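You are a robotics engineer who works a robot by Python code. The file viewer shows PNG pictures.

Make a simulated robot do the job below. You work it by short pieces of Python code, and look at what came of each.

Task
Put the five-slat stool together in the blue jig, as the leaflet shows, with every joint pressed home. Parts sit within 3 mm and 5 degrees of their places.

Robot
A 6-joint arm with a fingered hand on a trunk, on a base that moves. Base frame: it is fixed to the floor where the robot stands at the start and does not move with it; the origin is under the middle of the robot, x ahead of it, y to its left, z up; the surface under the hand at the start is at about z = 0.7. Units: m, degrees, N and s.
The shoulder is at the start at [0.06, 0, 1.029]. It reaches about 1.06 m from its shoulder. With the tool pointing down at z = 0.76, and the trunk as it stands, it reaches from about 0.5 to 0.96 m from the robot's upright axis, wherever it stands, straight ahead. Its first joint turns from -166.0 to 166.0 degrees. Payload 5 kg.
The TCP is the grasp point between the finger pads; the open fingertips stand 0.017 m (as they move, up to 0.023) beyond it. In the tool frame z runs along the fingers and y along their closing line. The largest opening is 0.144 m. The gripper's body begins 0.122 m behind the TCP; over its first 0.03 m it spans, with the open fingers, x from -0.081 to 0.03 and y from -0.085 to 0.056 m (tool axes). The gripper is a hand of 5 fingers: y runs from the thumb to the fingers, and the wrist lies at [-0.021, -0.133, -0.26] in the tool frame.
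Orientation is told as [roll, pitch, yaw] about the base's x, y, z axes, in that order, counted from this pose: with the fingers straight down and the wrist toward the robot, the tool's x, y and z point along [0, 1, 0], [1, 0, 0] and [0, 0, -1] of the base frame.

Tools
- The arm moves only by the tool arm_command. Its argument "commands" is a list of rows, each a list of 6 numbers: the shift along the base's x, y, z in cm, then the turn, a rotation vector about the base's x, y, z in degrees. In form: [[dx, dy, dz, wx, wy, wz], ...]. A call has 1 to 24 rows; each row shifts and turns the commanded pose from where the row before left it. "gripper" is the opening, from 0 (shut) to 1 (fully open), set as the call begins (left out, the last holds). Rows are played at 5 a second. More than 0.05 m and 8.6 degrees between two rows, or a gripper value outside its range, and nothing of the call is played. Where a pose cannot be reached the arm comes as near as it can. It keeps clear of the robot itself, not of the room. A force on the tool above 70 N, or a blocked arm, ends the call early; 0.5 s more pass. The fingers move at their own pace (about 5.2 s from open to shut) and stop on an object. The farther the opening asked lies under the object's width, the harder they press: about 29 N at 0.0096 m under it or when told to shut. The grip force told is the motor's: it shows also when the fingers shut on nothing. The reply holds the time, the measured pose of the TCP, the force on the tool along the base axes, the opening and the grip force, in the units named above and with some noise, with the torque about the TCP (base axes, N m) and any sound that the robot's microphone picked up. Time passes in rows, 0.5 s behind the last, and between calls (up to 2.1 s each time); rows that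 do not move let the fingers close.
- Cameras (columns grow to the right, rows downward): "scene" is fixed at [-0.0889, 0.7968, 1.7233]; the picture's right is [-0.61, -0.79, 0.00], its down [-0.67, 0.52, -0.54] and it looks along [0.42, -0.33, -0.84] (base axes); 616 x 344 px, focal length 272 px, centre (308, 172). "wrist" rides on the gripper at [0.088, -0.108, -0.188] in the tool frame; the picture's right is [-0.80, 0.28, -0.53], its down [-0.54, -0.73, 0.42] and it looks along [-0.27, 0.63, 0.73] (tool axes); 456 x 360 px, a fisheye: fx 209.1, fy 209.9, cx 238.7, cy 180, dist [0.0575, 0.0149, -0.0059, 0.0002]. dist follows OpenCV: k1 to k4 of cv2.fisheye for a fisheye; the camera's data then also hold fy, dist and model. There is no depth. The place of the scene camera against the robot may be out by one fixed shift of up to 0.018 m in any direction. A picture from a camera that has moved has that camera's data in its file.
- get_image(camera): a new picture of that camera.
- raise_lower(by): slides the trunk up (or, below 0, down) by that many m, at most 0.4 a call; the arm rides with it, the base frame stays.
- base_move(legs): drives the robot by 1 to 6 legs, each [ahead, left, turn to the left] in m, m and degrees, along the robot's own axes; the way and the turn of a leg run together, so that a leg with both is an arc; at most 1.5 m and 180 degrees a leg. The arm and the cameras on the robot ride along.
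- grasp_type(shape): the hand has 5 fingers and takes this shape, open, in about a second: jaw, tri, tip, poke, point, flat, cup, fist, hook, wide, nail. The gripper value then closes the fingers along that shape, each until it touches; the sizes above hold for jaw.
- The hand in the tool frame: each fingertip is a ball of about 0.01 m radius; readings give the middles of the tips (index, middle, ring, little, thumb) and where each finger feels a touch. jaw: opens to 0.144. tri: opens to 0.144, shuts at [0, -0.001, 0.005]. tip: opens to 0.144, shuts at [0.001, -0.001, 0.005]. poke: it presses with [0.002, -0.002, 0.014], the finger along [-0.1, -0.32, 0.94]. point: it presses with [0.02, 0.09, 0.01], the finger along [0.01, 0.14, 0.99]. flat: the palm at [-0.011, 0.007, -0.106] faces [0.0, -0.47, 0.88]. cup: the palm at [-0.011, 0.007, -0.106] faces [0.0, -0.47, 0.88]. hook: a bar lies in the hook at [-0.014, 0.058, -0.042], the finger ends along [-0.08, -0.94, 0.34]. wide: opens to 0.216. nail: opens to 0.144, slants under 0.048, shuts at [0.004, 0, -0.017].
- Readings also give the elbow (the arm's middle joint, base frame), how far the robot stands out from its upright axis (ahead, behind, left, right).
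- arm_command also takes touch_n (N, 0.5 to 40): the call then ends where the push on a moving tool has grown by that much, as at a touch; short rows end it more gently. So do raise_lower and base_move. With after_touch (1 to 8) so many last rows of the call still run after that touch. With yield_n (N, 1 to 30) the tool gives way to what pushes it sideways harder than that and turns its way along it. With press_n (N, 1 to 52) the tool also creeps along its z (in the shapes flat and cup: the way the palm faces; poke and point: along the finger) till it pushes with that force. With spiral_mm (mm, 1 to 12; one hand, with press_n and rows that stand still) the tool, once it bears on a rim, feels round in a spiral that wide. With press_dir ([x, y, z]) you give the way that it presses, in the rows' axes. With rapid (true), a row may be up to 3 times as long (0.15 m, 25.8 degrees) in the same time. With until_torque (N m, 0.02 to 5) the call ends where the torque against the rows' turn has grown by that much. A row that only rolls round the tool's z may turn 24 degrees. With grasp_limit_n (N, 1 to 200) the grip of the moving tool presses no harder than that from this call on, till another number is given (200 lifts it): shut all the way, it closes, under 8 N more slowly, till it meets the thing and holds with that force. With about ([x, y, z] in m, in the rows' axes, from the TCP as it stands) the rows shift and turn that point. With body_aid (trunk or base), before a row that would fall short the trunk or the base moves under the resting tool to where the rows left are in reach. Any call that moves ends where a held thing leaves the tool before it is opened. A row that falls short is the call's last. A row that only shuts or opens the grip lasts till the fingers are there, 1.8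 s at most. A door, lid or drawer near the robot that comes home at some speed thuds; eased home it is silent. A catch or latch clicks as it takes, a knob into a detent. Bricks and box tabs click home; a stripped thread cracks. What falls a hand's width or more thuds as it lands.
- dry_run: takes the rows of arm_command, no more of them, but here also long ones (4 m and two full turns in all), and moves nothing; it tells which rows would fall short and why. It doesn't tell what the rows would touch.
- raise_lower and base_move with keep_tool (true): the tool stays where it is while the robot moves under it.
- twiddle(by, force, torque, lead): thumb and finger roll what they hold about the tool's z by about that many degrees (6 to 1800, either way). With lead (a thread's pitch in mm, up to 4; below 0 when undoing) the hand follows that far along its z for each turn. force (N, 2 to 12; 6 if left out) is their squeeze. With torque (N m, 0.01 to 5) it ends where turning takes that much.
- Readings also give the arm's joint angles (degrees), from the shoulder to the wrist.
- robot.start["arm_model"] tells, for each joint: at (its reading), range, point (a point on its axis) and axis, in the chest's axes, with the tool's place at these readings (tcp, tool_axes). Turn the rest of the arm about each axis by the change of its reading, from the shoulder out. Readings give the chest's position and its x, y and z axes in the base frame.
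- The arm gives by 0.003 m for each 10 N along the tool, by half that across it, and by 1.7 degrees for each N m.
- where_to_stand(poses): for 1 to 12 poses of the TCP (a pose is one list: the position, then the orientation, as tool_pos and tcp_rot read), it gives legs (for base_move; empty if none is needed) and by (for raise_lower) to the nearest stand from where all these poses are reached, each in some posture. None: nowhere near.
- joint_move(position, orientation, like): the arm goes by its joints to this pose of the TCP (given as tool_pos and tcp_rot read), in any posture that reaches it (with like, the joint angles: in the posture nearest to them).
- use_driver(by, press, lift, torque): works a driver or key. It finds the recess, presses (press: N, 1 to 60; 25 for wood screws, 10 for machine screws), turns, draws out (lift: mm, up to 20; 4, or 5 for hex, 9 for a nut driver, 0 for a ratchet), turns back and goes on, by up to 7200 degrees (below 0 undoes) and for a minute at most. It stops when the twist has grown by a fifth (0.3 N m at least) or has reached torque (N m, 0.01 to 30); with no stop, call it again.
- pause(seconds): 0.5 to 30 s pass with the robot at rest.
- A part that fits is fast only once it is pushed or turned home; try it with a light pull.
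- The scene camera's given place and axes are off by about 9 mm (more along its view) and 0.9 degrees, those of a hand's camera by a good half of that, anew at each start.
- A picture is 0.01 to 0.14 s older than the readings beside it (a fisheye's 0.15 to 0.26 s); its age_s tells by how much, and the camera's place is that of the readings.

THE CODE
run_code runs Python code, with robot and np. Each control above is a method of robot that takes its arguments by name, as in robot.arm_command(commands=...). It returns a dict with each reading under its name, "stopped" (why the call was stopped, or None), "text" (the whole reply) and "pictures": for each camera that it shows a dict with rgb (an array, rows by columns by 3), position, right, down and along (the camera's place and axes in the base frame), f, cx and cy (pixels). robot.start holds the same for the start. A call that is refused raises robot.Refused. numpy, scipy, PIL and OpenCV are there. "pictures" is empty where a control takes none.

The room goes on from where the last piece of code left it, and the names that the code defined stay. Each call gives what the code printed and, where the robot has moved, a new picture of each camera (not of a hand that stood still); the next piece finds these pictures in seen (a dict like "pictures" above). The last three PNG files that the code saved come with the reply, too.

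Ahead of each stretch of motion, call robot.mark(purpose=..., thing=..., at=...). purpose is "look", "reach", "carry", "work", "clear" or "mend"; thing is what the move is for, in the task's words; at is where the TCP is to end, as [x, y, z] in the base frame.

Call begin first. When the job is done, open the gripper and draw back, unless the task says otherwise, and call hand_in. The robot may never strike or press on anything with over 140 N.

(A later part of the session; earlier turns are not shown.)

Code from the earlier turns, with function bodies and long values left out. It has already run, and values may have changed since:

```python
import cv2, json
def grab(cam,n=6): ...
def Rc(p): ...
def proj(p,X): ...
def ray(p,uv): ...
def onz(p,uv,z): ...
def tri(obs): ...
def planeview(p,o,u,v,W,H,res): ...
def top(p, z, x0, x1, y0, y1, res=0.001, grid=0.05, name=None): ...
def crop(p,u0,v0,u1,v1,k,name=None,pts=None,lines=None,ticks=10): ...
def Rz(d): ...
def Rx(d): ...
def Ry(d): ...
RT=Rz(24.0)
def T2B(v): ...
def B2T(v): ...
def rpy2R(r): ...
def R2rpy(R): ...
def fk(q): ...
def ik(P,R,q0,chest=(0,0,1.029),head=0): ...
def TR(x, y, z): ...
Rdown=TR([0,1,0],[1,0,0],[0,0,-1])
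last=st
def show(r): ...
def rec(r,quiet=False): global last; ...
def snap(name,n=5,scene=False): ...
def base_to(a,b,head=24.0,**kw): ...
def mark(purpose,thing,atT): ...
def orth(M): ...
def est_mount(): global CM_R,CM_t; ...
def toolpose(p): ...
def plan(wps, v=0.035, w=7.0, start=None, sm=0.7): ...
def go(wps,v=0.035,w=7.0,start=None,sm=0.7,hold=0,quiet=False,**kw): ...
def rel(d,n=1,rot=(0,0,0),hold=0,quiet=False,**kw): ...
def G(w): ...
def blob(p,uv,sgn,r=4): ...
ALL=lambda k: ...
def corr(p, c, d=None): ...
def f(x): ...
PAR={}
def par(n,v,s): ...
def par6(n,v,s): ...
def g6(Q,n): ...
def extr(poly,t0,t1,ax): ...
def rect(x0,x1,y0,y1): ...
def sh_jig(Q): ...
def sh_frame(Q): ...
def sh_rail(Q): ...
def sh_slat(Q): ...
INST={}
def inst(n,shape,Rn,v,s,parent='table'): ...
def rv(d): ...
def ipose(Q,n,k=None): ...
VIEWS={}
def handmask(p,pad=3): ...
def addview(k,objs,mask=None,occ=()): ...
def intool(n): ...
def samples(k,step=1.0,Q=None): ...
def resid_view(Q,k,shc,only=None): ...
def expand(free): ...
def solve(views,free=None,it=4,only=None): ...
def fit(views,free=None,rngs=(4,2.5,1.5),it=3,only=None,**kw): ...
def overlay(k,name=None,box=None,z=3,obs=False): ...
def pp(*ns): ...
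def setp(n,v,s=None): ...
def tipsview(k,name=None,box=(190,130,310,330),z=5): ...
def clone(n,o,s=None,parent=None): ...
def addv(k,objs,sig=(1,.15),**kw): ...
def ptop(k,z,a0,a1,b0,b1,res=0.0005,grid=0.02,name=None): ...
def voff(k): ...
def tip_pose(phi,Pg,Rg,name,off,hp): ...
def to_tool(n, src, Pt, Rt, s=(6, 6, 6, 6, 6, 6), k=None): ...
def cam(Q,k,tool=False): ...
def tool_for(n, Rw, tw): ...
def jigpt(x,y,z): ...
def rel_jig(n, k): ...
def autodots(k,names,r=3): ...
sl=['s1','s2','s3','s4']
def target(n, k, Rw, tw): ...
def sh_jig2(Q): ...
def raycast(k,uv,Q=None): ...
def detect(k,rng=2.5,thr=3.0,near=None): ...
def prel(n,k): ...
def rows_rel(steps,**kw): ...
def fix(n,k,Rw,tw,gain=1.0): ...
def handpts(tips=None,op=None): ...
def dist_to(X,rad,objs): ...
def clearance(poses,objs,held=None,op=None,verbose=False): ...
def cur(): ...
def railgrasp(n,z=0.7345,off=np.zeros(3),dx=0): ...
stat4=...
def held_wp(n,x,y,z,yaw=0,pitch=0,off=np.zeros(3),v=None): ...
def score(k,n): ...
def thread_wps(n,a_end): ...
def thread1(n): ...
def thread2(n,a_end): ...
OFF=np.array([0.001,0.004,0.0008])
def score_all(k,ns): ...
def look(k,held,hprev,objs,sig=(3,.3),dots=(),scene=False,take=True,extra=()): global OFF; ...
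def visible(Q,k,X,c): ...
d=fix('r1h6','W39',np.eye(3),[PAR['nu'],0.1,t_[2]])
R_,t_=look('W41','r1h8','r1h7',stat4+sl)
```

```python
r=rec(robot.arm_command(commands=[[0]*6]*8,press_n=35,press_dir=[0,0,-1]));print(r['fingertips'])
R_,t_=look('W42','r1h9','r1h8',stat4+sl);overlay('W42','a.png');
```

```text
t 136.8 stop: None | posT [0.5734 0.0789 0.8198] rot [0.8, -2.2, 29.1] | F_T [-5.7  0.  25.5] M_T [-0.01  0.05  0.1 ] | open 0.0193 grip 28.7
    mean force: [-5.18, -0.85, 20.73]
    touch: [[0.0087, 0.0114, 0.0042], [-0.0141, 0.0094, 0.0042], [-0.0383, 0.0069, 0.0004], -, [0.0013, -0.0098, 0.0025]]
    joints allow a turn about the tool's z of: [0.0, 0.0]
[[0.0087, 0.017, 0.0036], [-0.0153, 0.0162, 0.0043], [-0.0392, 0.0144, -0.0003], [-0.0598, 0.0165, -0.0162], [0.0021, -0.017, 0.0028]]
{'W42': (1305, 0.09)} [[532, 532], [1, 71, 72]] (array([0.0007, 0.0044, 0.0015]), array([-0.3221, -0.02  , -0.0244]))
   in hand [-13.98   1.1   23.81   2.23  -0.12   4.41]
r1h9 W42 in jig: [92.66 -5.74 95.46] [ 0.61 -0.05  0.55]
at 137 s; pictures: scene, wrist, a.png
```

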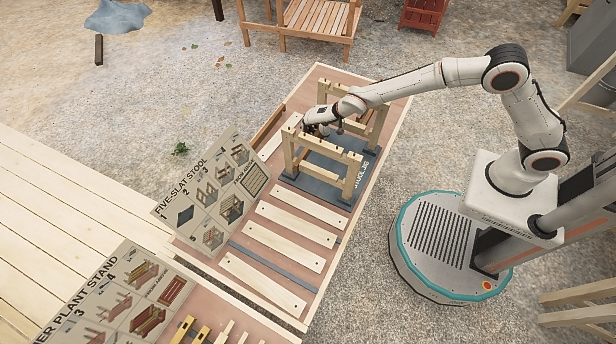

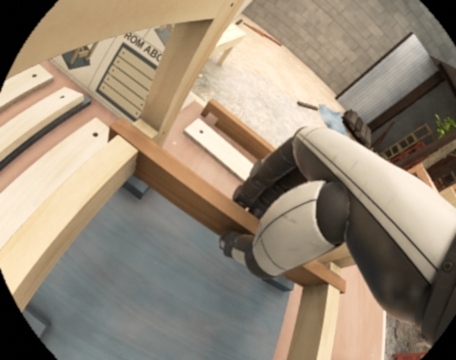

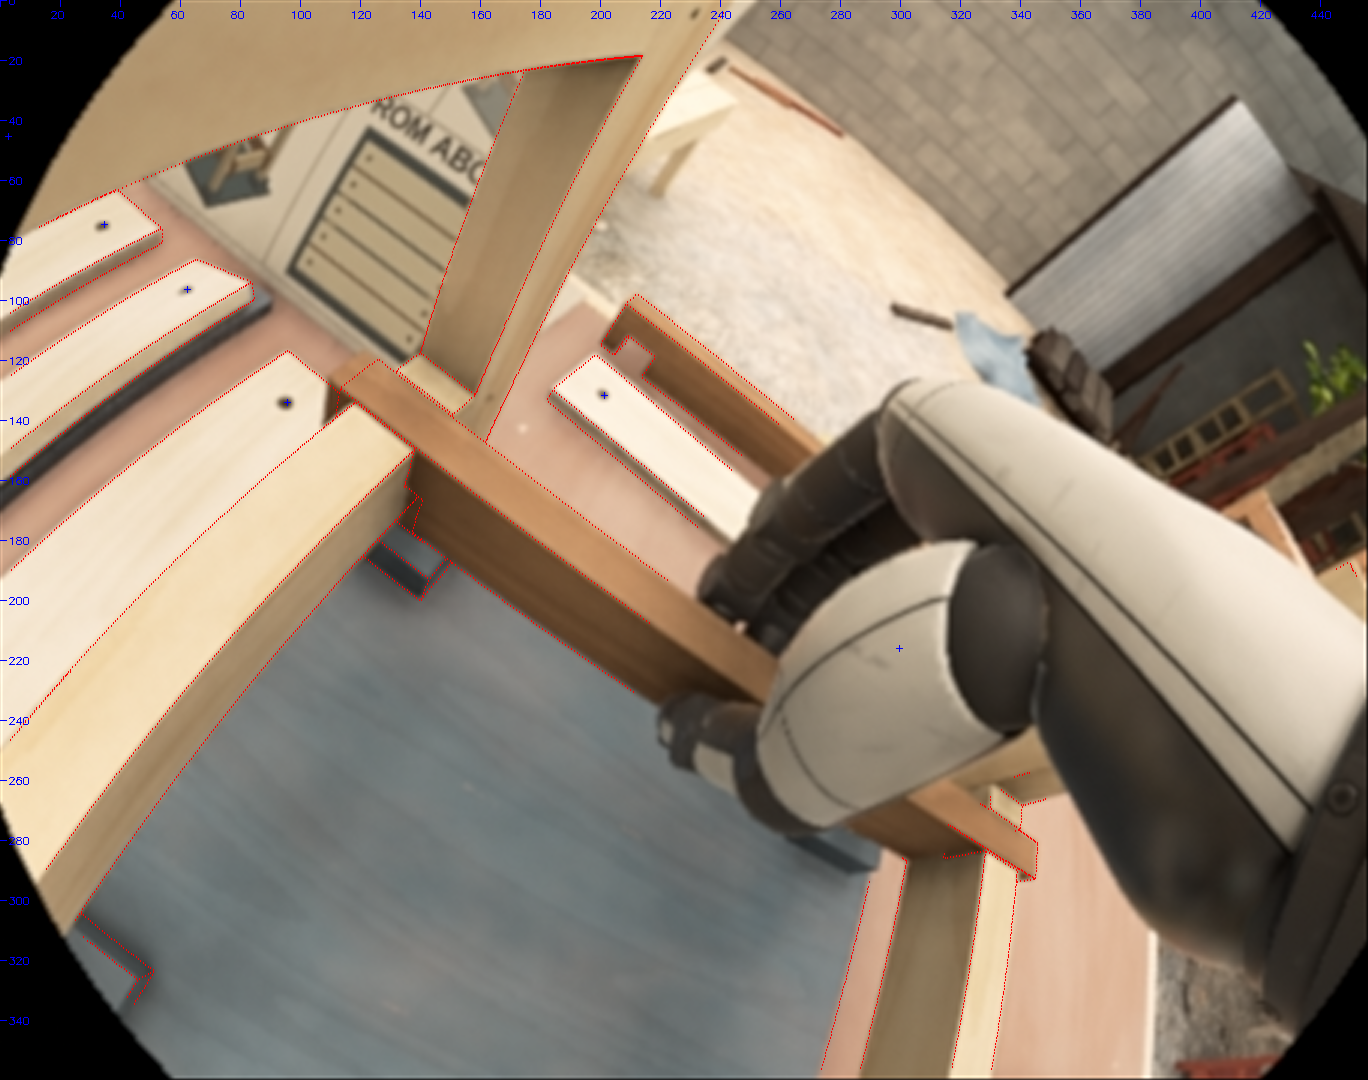

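```python
inst('L1',sh_rail,np.eye(3),[PAR['nu'],0,96.7,0,0,0],[2,2,3,1,2,1],'jig')
stat5=stat4+['L1']
look('W42',None,None,stat5+sl,take=False,extra=['L1'])
r=rows_rel([(-0.5,0,4),(-0.5,0,4),(0,0,3),(0,0,0),(0,0,0),(0,0,0)])
look('W43',None,None,stat5+sl,extra=['L1']);overlay('W43','a.png');
```

```text
{'W42': (1312, 0.09)} [[598, 598]] (array([0.0007, 0.0044, 0.0015]), array([-0.325 , -0.0098, -0.0033]))

 L1 [91.68 -0.07 97.02 -0.27 -0.12 -0.05] [0.28 0.54 0.45 0.31 0.27 0.23] 
t 138.1 stop: None | posT [0.5727 0.0787 0.8201] rot [0.7, -2.0, 29.1] | F_T [1.7 3.1 8.8] M_T [-0.03 -0.06  0.15] | open 0.0189 grip 28.7
    mean force: [1.23, 3.11, 8.88]
    touch: [[0.0085, 0.011, 0.0043], [-0.0144, 0.0091, 0.0041], [-0.038, 0.0081, 0.0007], -, [0.001, -0.0084, 0.0034]]
    joints allow a turn about the tool's z of: [0.0, 0.0]
{'W43': (1331, 0.08)} [[606, 609]] (array([ 0.0019,  0.0042, -0.0005]), array([-0.2536, -0.089 ,  0.0695]))

 L1 [91.55  0.13 97.   -0.38 -0.02 -0.14] [0.28 0.42 0.42 0.26 0.26 0.2 ]
at 138 s; pictures: scene, wrist, a.png
```

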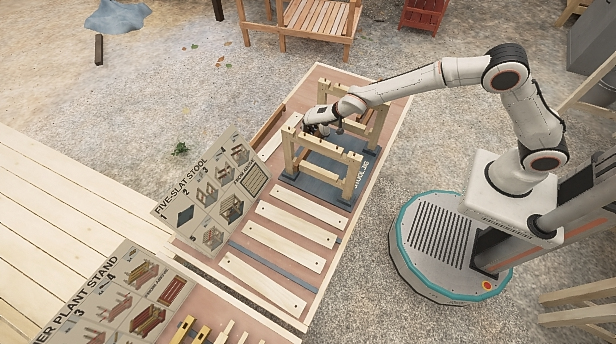

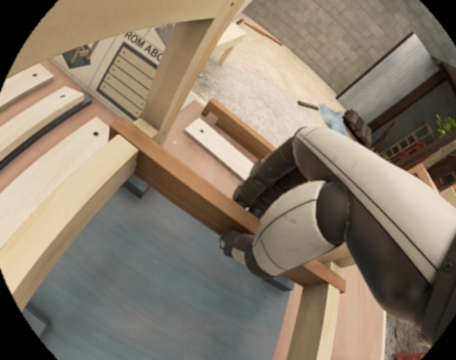

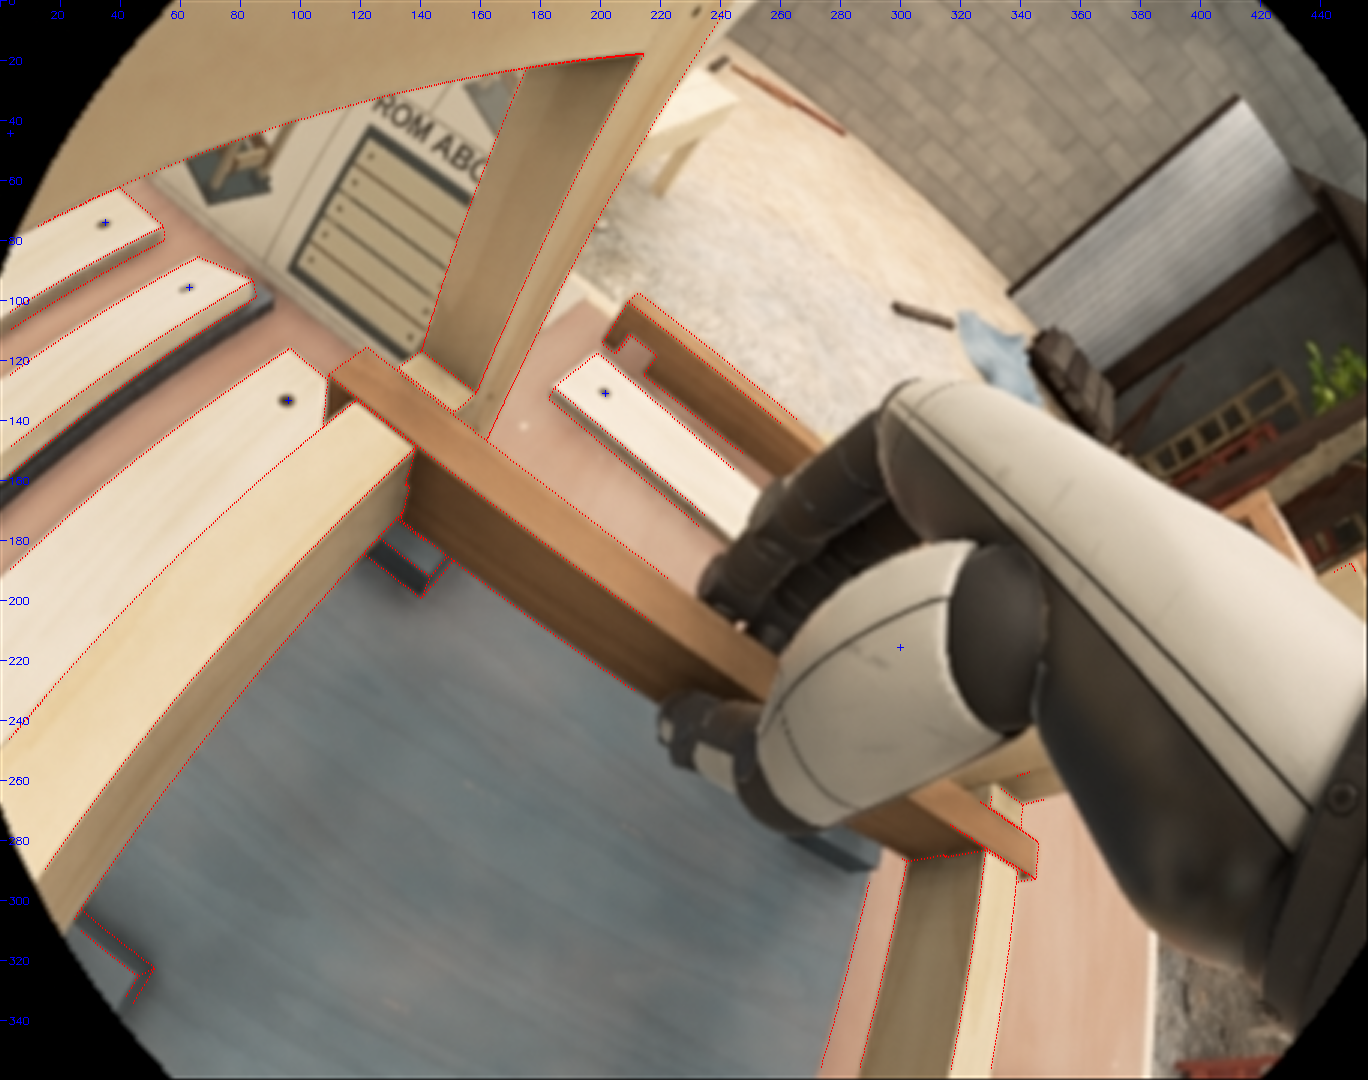

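```python
r=rows_rel([(0,0,4),(0,0,3.5),(0,0,2.5),(0,0,0),(0,0,0),(0,0,0)])
look('W44',None,None,stat5+sl,extra=['L1']);overlay('W44','a.png');
```

```text
t 139.5 stop: None | posT [0.5702 0.0791 0.8223] rot [0.9, -1.6, 29.1] | F_T [ 6.4  1.2 -3.3] M_T [0.07 0.03 0.12] | open 0.0183 grip 29.2
    mean force: [4.88, 3.4, -4.16]
    touch: [[0.009, 0.0123, 0.0048], [-0.0141, 0.0098, 0.0052], [-0.0379, 0.0082, -0.0001], -, [0.0011, -0.0073, 0.0023]]
    joints allow a turn about the tool's z of: [0.0, 0.0]
{'W44': (1291, 0.11)} [[499, 503]] (array([ 0.0019,  0.0058, -0.0003]), array([-0.3664, -0.0893,  0.111 ]))

 L1 [90.32  0.65 99.48  0.17  2.04 -0.1 ] [0.27 0.43 0.42 0.26 0.27 0.2 ]
at 140 s; pictures: scene, wrist, a.png
```

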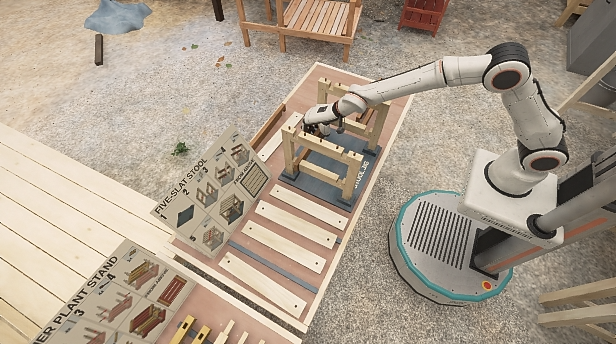

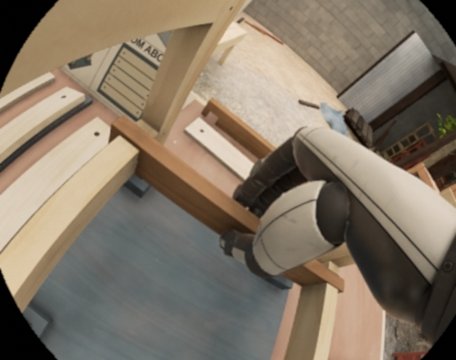

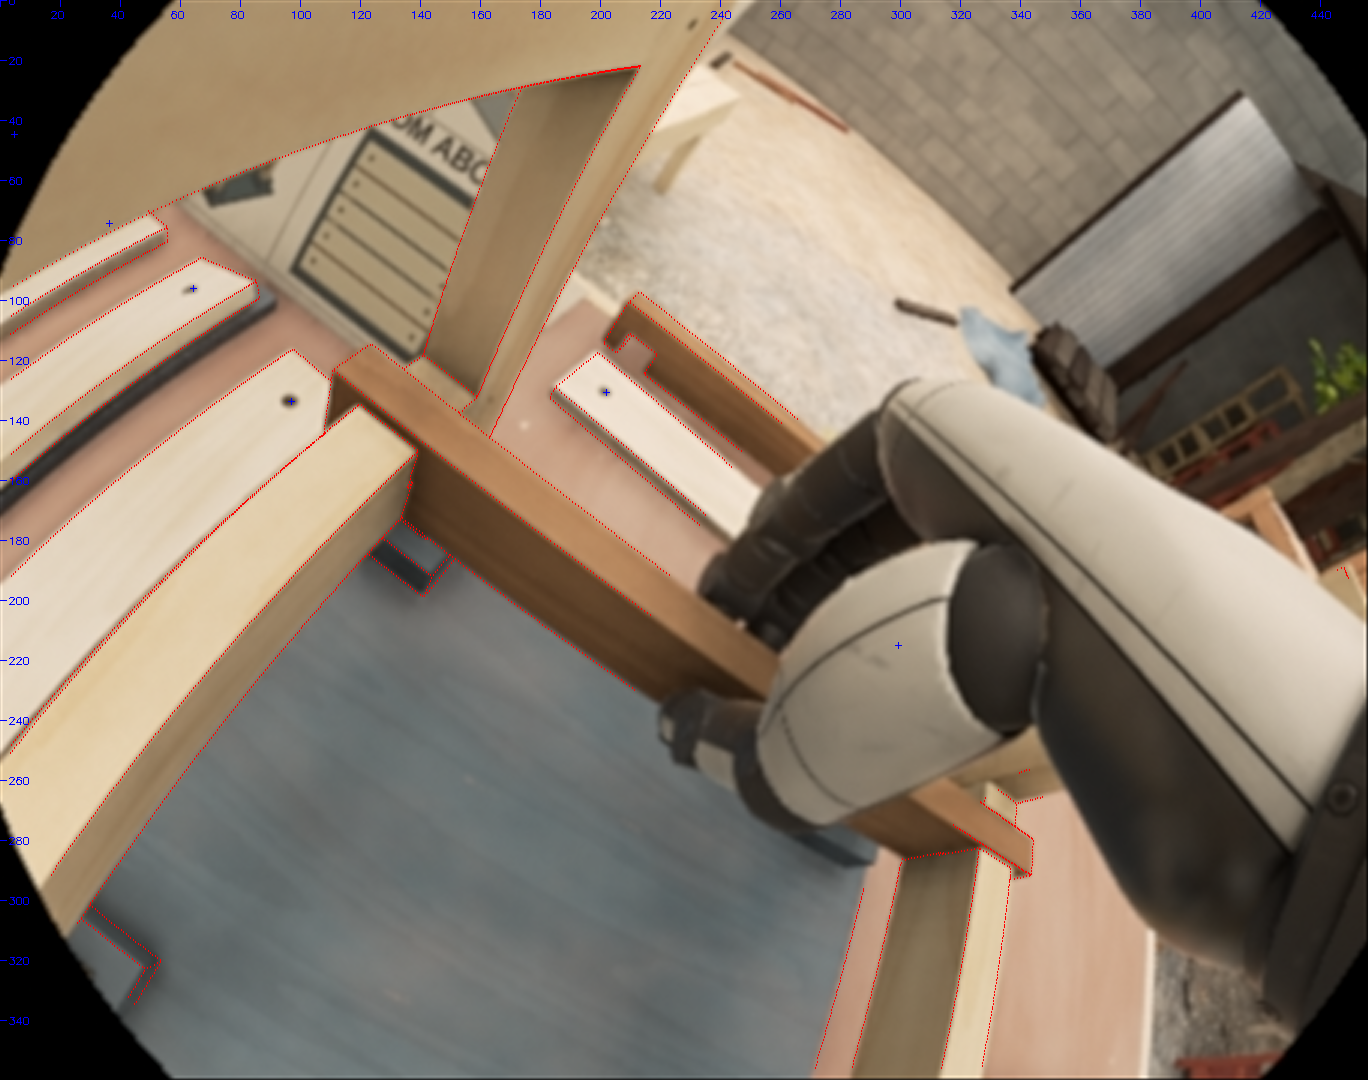

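```python
r=rows_rel([(1.5,0.5,-4),(1,0.5,-3)],gripper=G(0.042))
r=rows_rel([(0,0,3),(0,0,15),(0,0,22),(0,0,15)])
if not r['stopped']:
    r=rec(robot.grasp_type(shape='poke'));print(r['fingertips'])
look('W45',None,None,stat5+sl,extra=['L1'],scene=True);overlay('W45','a.png');
```

```text
t 140.4 stop: None | posT [0.5733 0.0803 0.8171] rot [0.8, -1.5, 28.8] | F_T [-0.7 -1.  -0.8] M_T [0.   0.01 0.  ] | open 0.027 grip 0.0
    joints allow a turn about the tool's z of: [0.0, 0.0]
t 141.9 stop: None | posT [0.5723 0.0818 0.8729] rot [0.8, -1.5, 28.8] | F_T [ 0.5 -0.1 -0.1] M_T [ 0.02 -0.03  0.02] | open 0.0433 grip 0.1
    joints allow a turn about the tool's z of: [80.0, 0.0]
t 143.5 stop: None | posT [0.5716 0.0806 0.8733] rot [0.8, -1.5, 28.8] | F_T [ 0.3 -0.1  0.1] M_T [0. 0. 0.] | open 0.0 grip 0.0
[[0.002, 0.0084, 0.0068], [-0.0116, -0.0051, -0.06], [-0.0371, -0.0108, -0.0707], [-0.0561, -0.0121, -0.0792], [0.0159, -0.0005, -0.0525]]
{'W45': (1246, 0.08)} [[542, 542]] (array([ 0.0011,  0.0047, -0.0008]), array([-0.2525,  0.3054,  0.1365]))

 L1 [91.61  0.14 97.52 -0.09  0.05  0.13] [0.36 0.58 0.77 0.5  0.3  0.27]
at 143 s; pictures: scene, wrist, a.png
```

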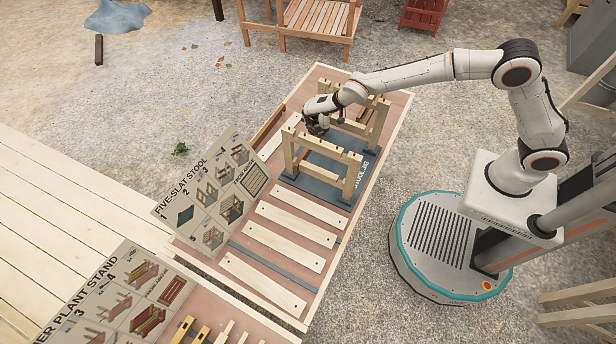

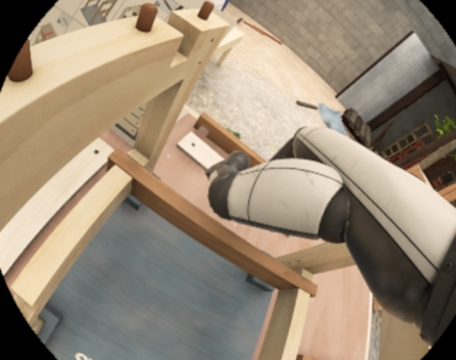

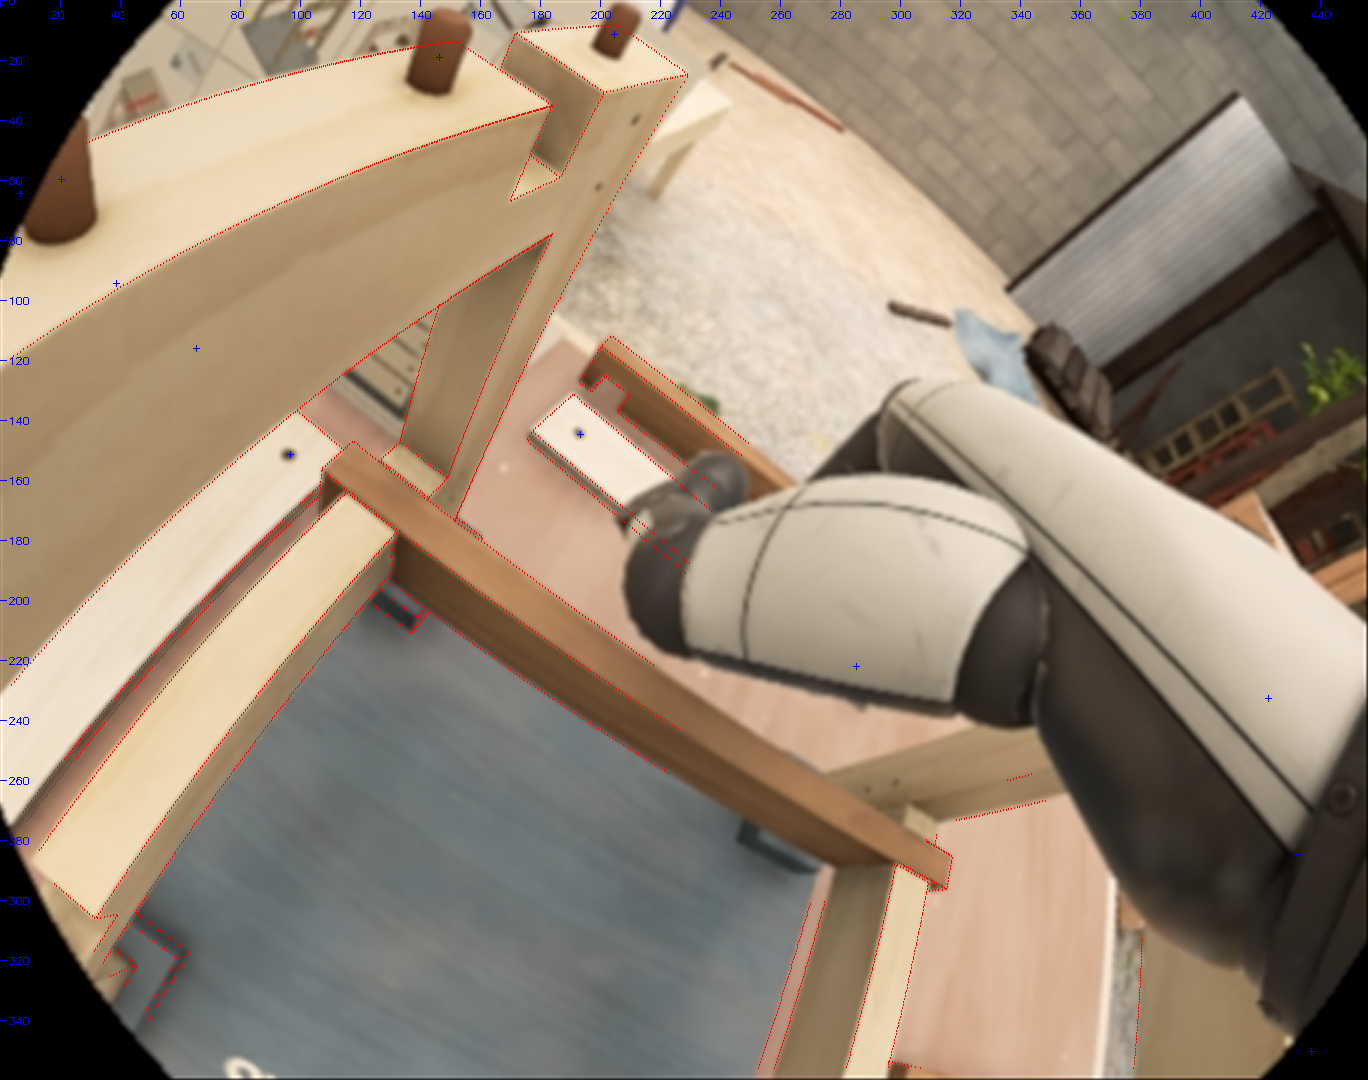

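```python
_hp=handpts
def handpts(tips=None,op=None):
    S=_hp(tips,op);S[-1]=[0.091,-0.114,-0.195,0.022];return S
_hm=handmask
def handmask(p,pad=3):
    if p['read']['shape']!='poke': return _hm(p,pad)
    m=np.zeros((360,456),np.uint8)
    cv2.fillPoly(m,[np.array([(456,196),(400,168),(350,140),(322,122),(298,122),(265,154),(250,148),(235,146),(215,160),(201,172),(203,205),(215,222),(320,248),(343,254),(356,280),(380,312),(412,327),(425,360),(456,360)],np.int32)],1)
    g=p['rgb'].max(2);dark=(g<14).astype(np.uint8);vv,uu=np.mgrid[:360,:456];dark[np.hypot(uu-238.7,vv-180)<225]=0
    return (m>0)|(cv2.dilate(dark,np.ones((11,11),np.uint8))>0)
def poke_pose(x,y,ztop,tilt=0,yaw=0,lean=0):
    Rt=Rx(tilt)@Ry(lean)@Rz(yaw)@RT.T@Rdown
    return jigpt(x,y,ztop+10)[1]/1000-Rt@[0.002,0.0065,0.0068]-OFF,RT@Rt
Pp,Rp=poke_pose(91.7,88,142,tilt=12)
wps=[(Pp+[0,-0.015,0.02],Rp),(Pp+[0,0,0.004],Rp,0.015)]
rows,poses=plan(wps,v=0.025,w=5);poses.append((Pp-[0,0,0.006],Rp));c=clearance(poses,['FL','FR'],verbose=True);print(robot.dry_run(commands=rows)['text'])
if c[0]>4:
    mark('work','first low rail',Pp)
    r=go(wps,v=0.025,w=5)
    r=rec(robot.arm_command(commands=[[0]*6]*12,press_n=50,press_dir=[0,0,-1]));print(r['fingertips'])
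    look('W46',None,None,stat5+sl,extra=['L1'],scene=True);overlay('W46','a.png')
```

```text
hand clearance (29.6, 'FL', 125) at row 8.0 pt [ 0.091 -0.114 -0.195  0.022]
[51.3, 52.4, 52.5, 53.7, 53.1, 47.5, 41.7, 39.5, 29.6] []
every row is in reach
fingertips at the last pose, as now bent (base frame): [[0.463, 0.379, 0.854], [0.462, 0.349, 0.917], [0.467, 0.323, 0.922], [0.475, 0.302, 0.928], [0.455, 0.377, 0.917]]
t 145.3 stop: None | posT [0.5684 0.1551 0.8607] rot [11.9, 0.1, 24.0] | F_T [-0.1  0.  -0.3] M_T [ 0.03 -0.03  0.03] | open 0.0 grip 0.1
    joints allow a turn about the tool's z of: [70.0, 0.0]
t 148.2 stop: None | posT [0.5746 0.1545 0.8548] rot [12.4, -1.6, 23.9] | F_T [-2.2 -0.3 51.5] M_T [-0.04  0.19 -0.01] | open 0.0 grip 0.0
    mean force: [1.87, 0.19, 36.05]
    touch: [[-0.0043, -0.0042, 0.0127], -, -, -, -]
    joints allow a turn about the tool's z of: [0.0, 0.0]
[[0.004, -0.0049, 0.003], [-0.0118, -0.0049, -0.0667], [-0.0357, -0.0094, -0.0776], [-0.0534, -0.0119, -0.0873], [0.0086, -0.0035, -0.0586]]
{'W46': (914, 0.1)} [[399, 399]] (array([0.0015, 0.0043, 0.    ]), array([-0.1782, -0.0831,  0.2136]))

 L1 [91.7  -0.84 96.31 -0.34  0.45 -0.2 ] [0.73 1.78 1.86 0.76 0.45 0.35]
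at 148 s; pictures: scene, wrist, a.png
```

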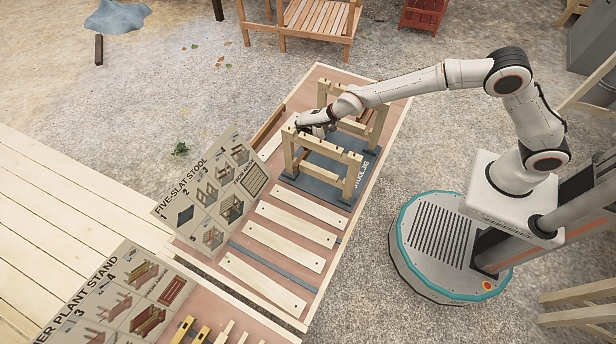

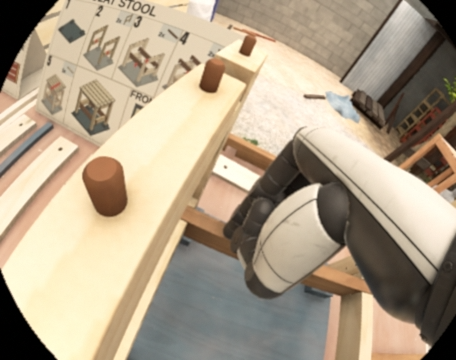

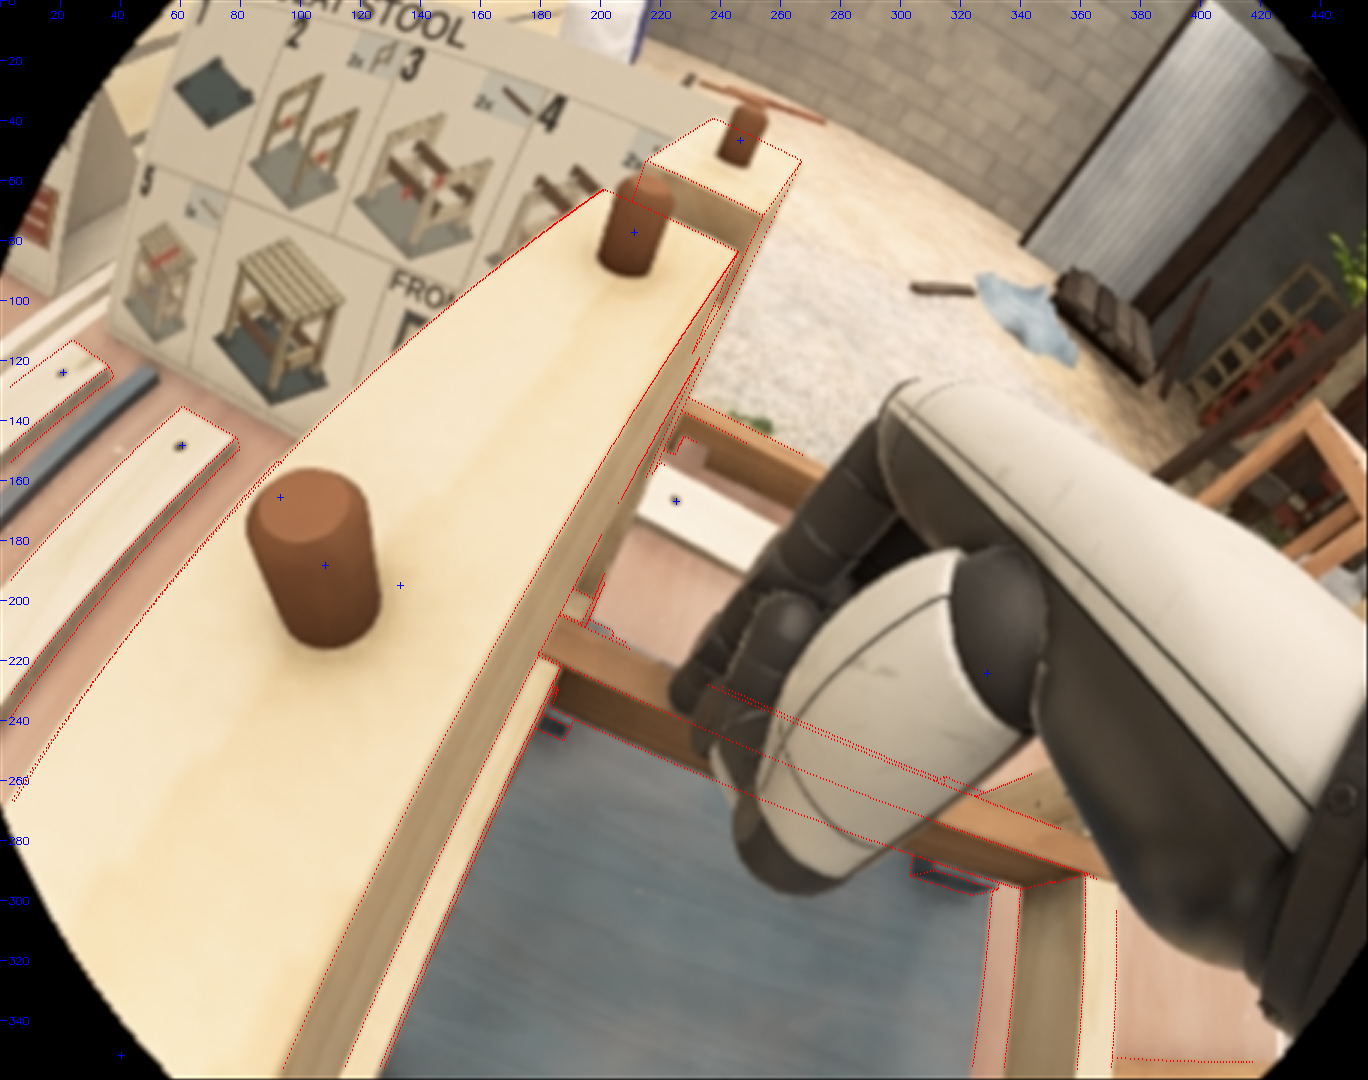

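```python
def handmask(p,pad=3):
    if p['read']['shape']!='poke': return _hm(p,pad)
    m=np.zeros((360,456),np.uint8)
    cv2.fillPoly(m,[np.array([(456,196),(400,168),(350,140),(322,122),(298,122),(258,165),(217,228),(240,290),(262,303),(282,299),(343,254),(356,280),(380,312),(412,327),(425,360),(456,360)],np.int32)],1)
    g=p['rgb'].max(2);dark=(g<14).astype(np.uint8);vv,uu=np.mgrid[:360,:456];dark[np.hypot(uu-238.7,vv-180)<225]=0
    return (m>0)|(cv2.dilate(dark,np.ones((11,11),np.uint8))>0)
r=rows_rel([(0,0,14),(0,0,16),(0,-3,14)])
g=jigpt(PAR['nu']+0.5,15,96.7+35)[1]/1000-OFF
r=go([(g+[0,0,0.045],Rz(1)@Rdown)],v=0.03)
r=rec(robot.grasp_type(shape='jaw'));print(r['fingertips'])
```

```text
t 149.3 stop: None | posT [0.568  0.1532 0.8656] rot [11.9, 0.2, 23.9] | F_T [ 0.6 -0.3 -0.5] M_T [-0.03  0.01 -0.02] | open 0.0 grip 0.0
    joints allow a turn about the tool's z of: [70.0, 0.0]
t 150.9 stop: None | posT [0.5735 0.0861 0.8778] rot [0.3, 0.0, 25.0] | F_T [ 0.4 -0.3 -0.4] M_T [-0.01  0.01 -0.03] | open 0.0 grip 0.0
    joints allow a turn about the tool's z of: [80.0, 0.0]
t 151.8 stop: None | posT [0.5738 0.0863 0.8777] rot [0.3, 0.0, 25.0] | F_T [ 0.3  0.2 -0.5] M_T [-0.   -0.01  0.01] | open 0.1333 grip 0.0
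[[0.0066, 0.0726, 0.0063], [-0.0165, 0.0721, 0.0062], [-0.039, 0.0712, 0.0031], [-0.0617, 0.0665, -0.0205], [-0.0003, -0.08, 0.0037]]
at 152 s; pictures: scene, wrist
```

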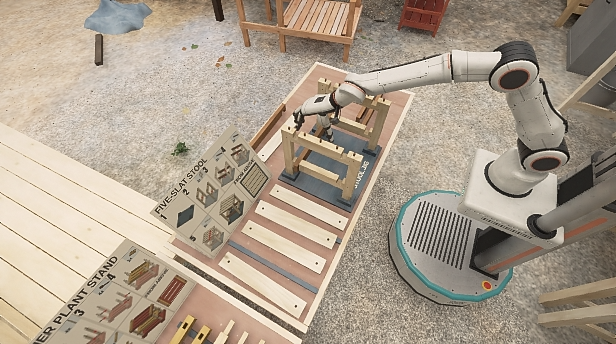

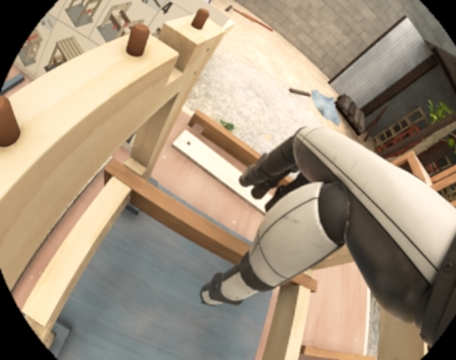

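```python
r=go([(g+[0,-0.008,0],Rz(2.5)@Rdown)],v=0.012,gripper=0,grasp_limit_n=15)
r=rel([0,0,0],1,gripper=0,hold=10)
print(r['fingertips'])
r=rows_rel([(0,0,3),(0,0,3),(0,0,0),(0,0,0),(0,0,0)])
look('W47',None,None,stat5+sl,extra=['L1'],scene=True);overlay('W47','a.png');
```

```text
t 153.7 stop: None | posT [0.5768 0.0752 0.8324] rot [-0.2, 0.3, 26.9] | F_T [-0.1 -0.8  0.3] M_T [-0.01 -0.01  0.01] | open 0.0946 grip 0.1
    joints allow a turn about the tool's z of: [80.0, 0.0]
t 156.9 stop: None | posT [0.5766 0.0754 0.8323] rot [-0.2, 0.3, 27.0] | F_T [-1.5 -0.3  0.7] M_T [ 0.   -0.04  0.14] | open 0.0108 grip 15.1
    mean force: [-0.34, -0.14, 0.07]
    touch: [[0.0094, 0.0068, 0.0062], [-0.0146, 0.0058, 0.005], [-0.0392, 0.0045, 0.0016], -, [-0.0005, -0.012, 0.0044]]
    joints allow a turn about the tool's z of: [80.0, 0.0]
[[0.0078, 0.0151, 0.0059], [-0.0161, 0.0139, 0.0049], [-0.0407, 0.0124, 0.001], [-0.0604, 0.0127, -0.0163], [-0.0001, -0.0211, 0.0051]]
t 158.0 stop: None | posT [0.5761 0.0774 0.8374] rot [-0.3, 0.3, 27.0] | F_T [-2.1  0.8 -2.4] M_T [-0.02 -0.05  0.1 ] | open 0.0107 grip 15.4
    mean force: [-2.22, 0.25, -2.51]
    touch: [[0.0082, 0.007, 0.0062], [-0.0148, 0.0056, 0.0048], [-0.0391, 0.0048, 0.0005], -, [0.0002, -0.0111, 0.0047]]
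    joints allow a turn about the tool's z of: [80.0, 0.0]
{'W47': (1237, 0.07)} [[517, 516]] (array([ 0.0002,  0.0048, -0.0003]), array([-0.333 ,  0.0208,  0.1646]))

 L1 [ 92.38  -0.18 100.01  -0.36   0.59   0.71] [0.65 0.63 1.38 0.71 0.3  0.39]
at 158 s; pictures: scene, wrist, a.png
```

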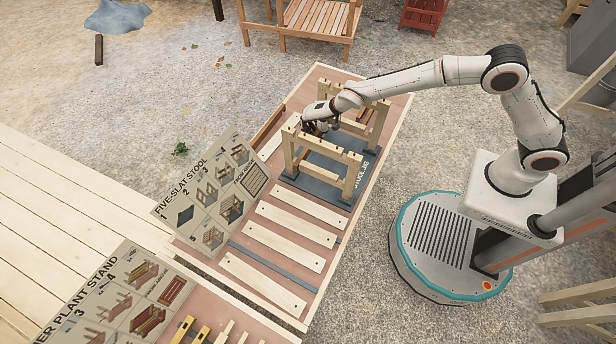

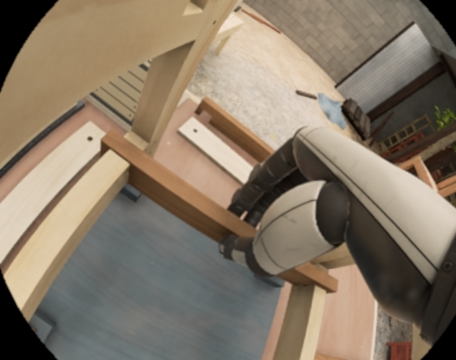

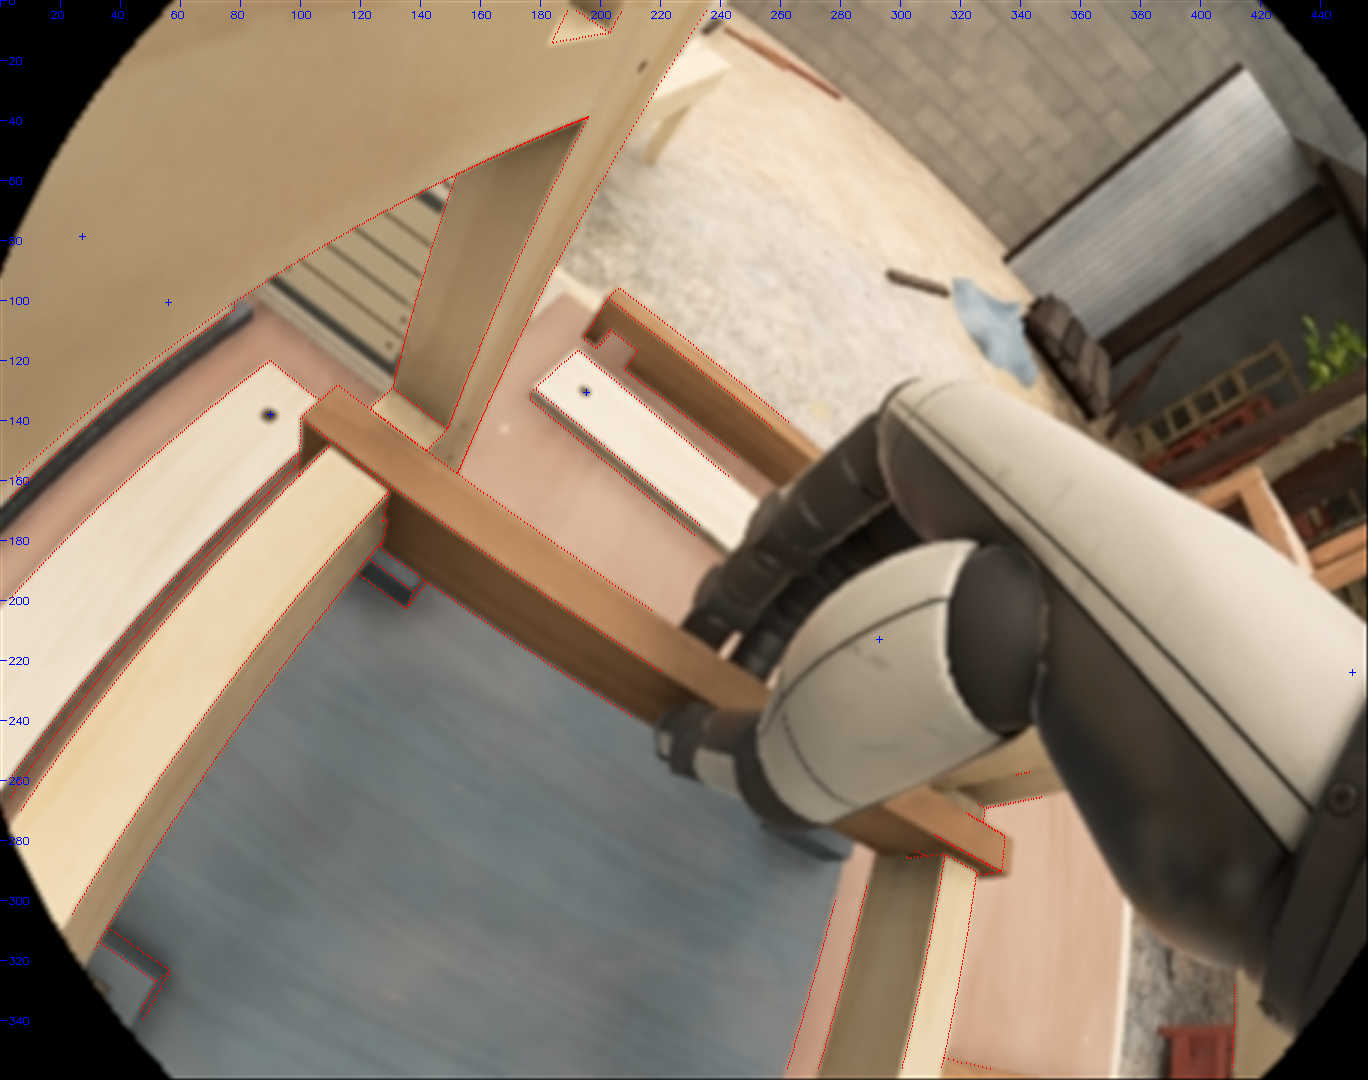

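```python
r=rows_rel([(-0.7,0,-5),(-0.7,0,-5),(0,0,-4),(0,0,0),(0,0,0)],grasp_limit_n=200)
for i,v_ in enumerate([PAR['nu'],0,96.7,0,0,0]): PAR['L1.%d'%i]=v_
look('W48',None,None,stat5+sl,extra=['L1'])
mark('clear','first low rail',[0.56,0.08,1.07])
r=rows_rel([(0,0,2),(0,0,3),(0,0,3)],gripper=G(0.04))
P,R=cur()
R_,t_=ipose(PAR,'r3');g3=(t_+R_@[1,-PAR['RL']/2+22,0])/1000-[0,0.003,0];g3[2]=0.735;print(g3)
wps=[([0.56,0.08,1.07],Rdown),([0.52,-0.2,1.06],Rdown),(g3+[0,0,0.04],Rdown)]
rows,poses=plan(wps,v=0.04);d=robot.dry_run(commands=rows[:24]);print(len(rows),d['text']);c=clearance(poses[2:],stat5,verbose=True)
if c[0]>8 and d['text'].startswith('every') and r['opening']>0.03:
    mark('reach','third rail, to move it aside from the second',g3)
    r=go(wps,v=0.04)
    look('W49',None,None,stat5,scene=True);overlay('W49','a.png')
```

```text
t 159.1 stop: None | posT [0.5763 0.0764 0.8316] rot [0.0, 0.0, 26.9] | F_T [-3.4  0.9 12.5] M_T [0.03 0.06 0.1 ] | open 0.01 grip 29.0
    mean force: [-2.54, -1.45, 10.85]
    touch: [[0.0084, 0.0074, 0.0059], [-0.0146, 0.0054, 0.0041], [-0.0395, 0.0051, -0.0003], -, [0.0008, -0.0124, 0.0033]]
    joints allow a turn about the tool's z of: [80.0, 0.0]
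{'W48': (1188, 0.08)} [[569, 568]] (array([ 0.0009,  0.0037, -0.0004]), array([-0.3105, -0.1887,  0.2109]))

 L1 [91.66 -0.28 97.13 -0.2  -0.08  0.04] [0.3  0.59 0.57 0.37 0.27 0.23] 
t 160.2 stop: None | posT [0.5755 0.0765 0.8329] rot [-0.2, 0.2, 26.8] | F_T [1.  0.1 0.4] M_T [0.02 0.01 0.01] | open 0.036 grip 0.1
    joints allow a turn about the tool's z of: [80.0, 0.0]
[ 0.4802 -0.5328  0.735 ]
27 every row is in reach
fingertips at the last pose, as now bent (base frame): [[0.661, -0.219, 0.817], [0.67, -0.241, 0.817], [0.68, -0.262, 0.822], [0.686, -0.284, 0.839], [0.611, -0.25, 0.817]]
hand clearance (17.1, 'L1', 14) at row 0.0 pt [-0.015  0.027  0.005  0.01 ]
[17.1, 50.9, 62.6, 64.9, 70.3, 80.7, 74.7, 52.6, 42.3, 36.1, 38.6, 57.6, 87.2, 114.7, 141.4, 170.2, 179.6, 182.0, 159.9, 135.0, 110.3, 85.2, 60.2, 36.0, 20.5, 18.7] []
t 163.5 stop: None | posT [ 0.5209 -0.181   1.0564] rot [0.2, -0.3, 24.0] | F_T [-0.4  0.6  0.1] M_T [-0.05 -0.06 -0.01] | open 0.0393 grip 0.1
    joints allow a turn about the tool's z of: [100.0, -70.0]
t 167.1 stop: None | posT [ 0.48   -0.5355  0.7744] rot [0.0, -0.2, 24.0] | F_T [-0.3 -0.4 -0.6] M_T [-0.04  0.02 -0.02] | open 0.0393 grip 0.1
    joints allow a turn about the tool's z of: [20.0, -30.0]
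{'W49': (817, 0.05)} [[362, 361]] (array([ 0.0002,  0.0014, -0.0015]), array([ 0.1831, -0.0925,  0.0631]))
at 167 s; pictures: scene, wrist, a.png
```

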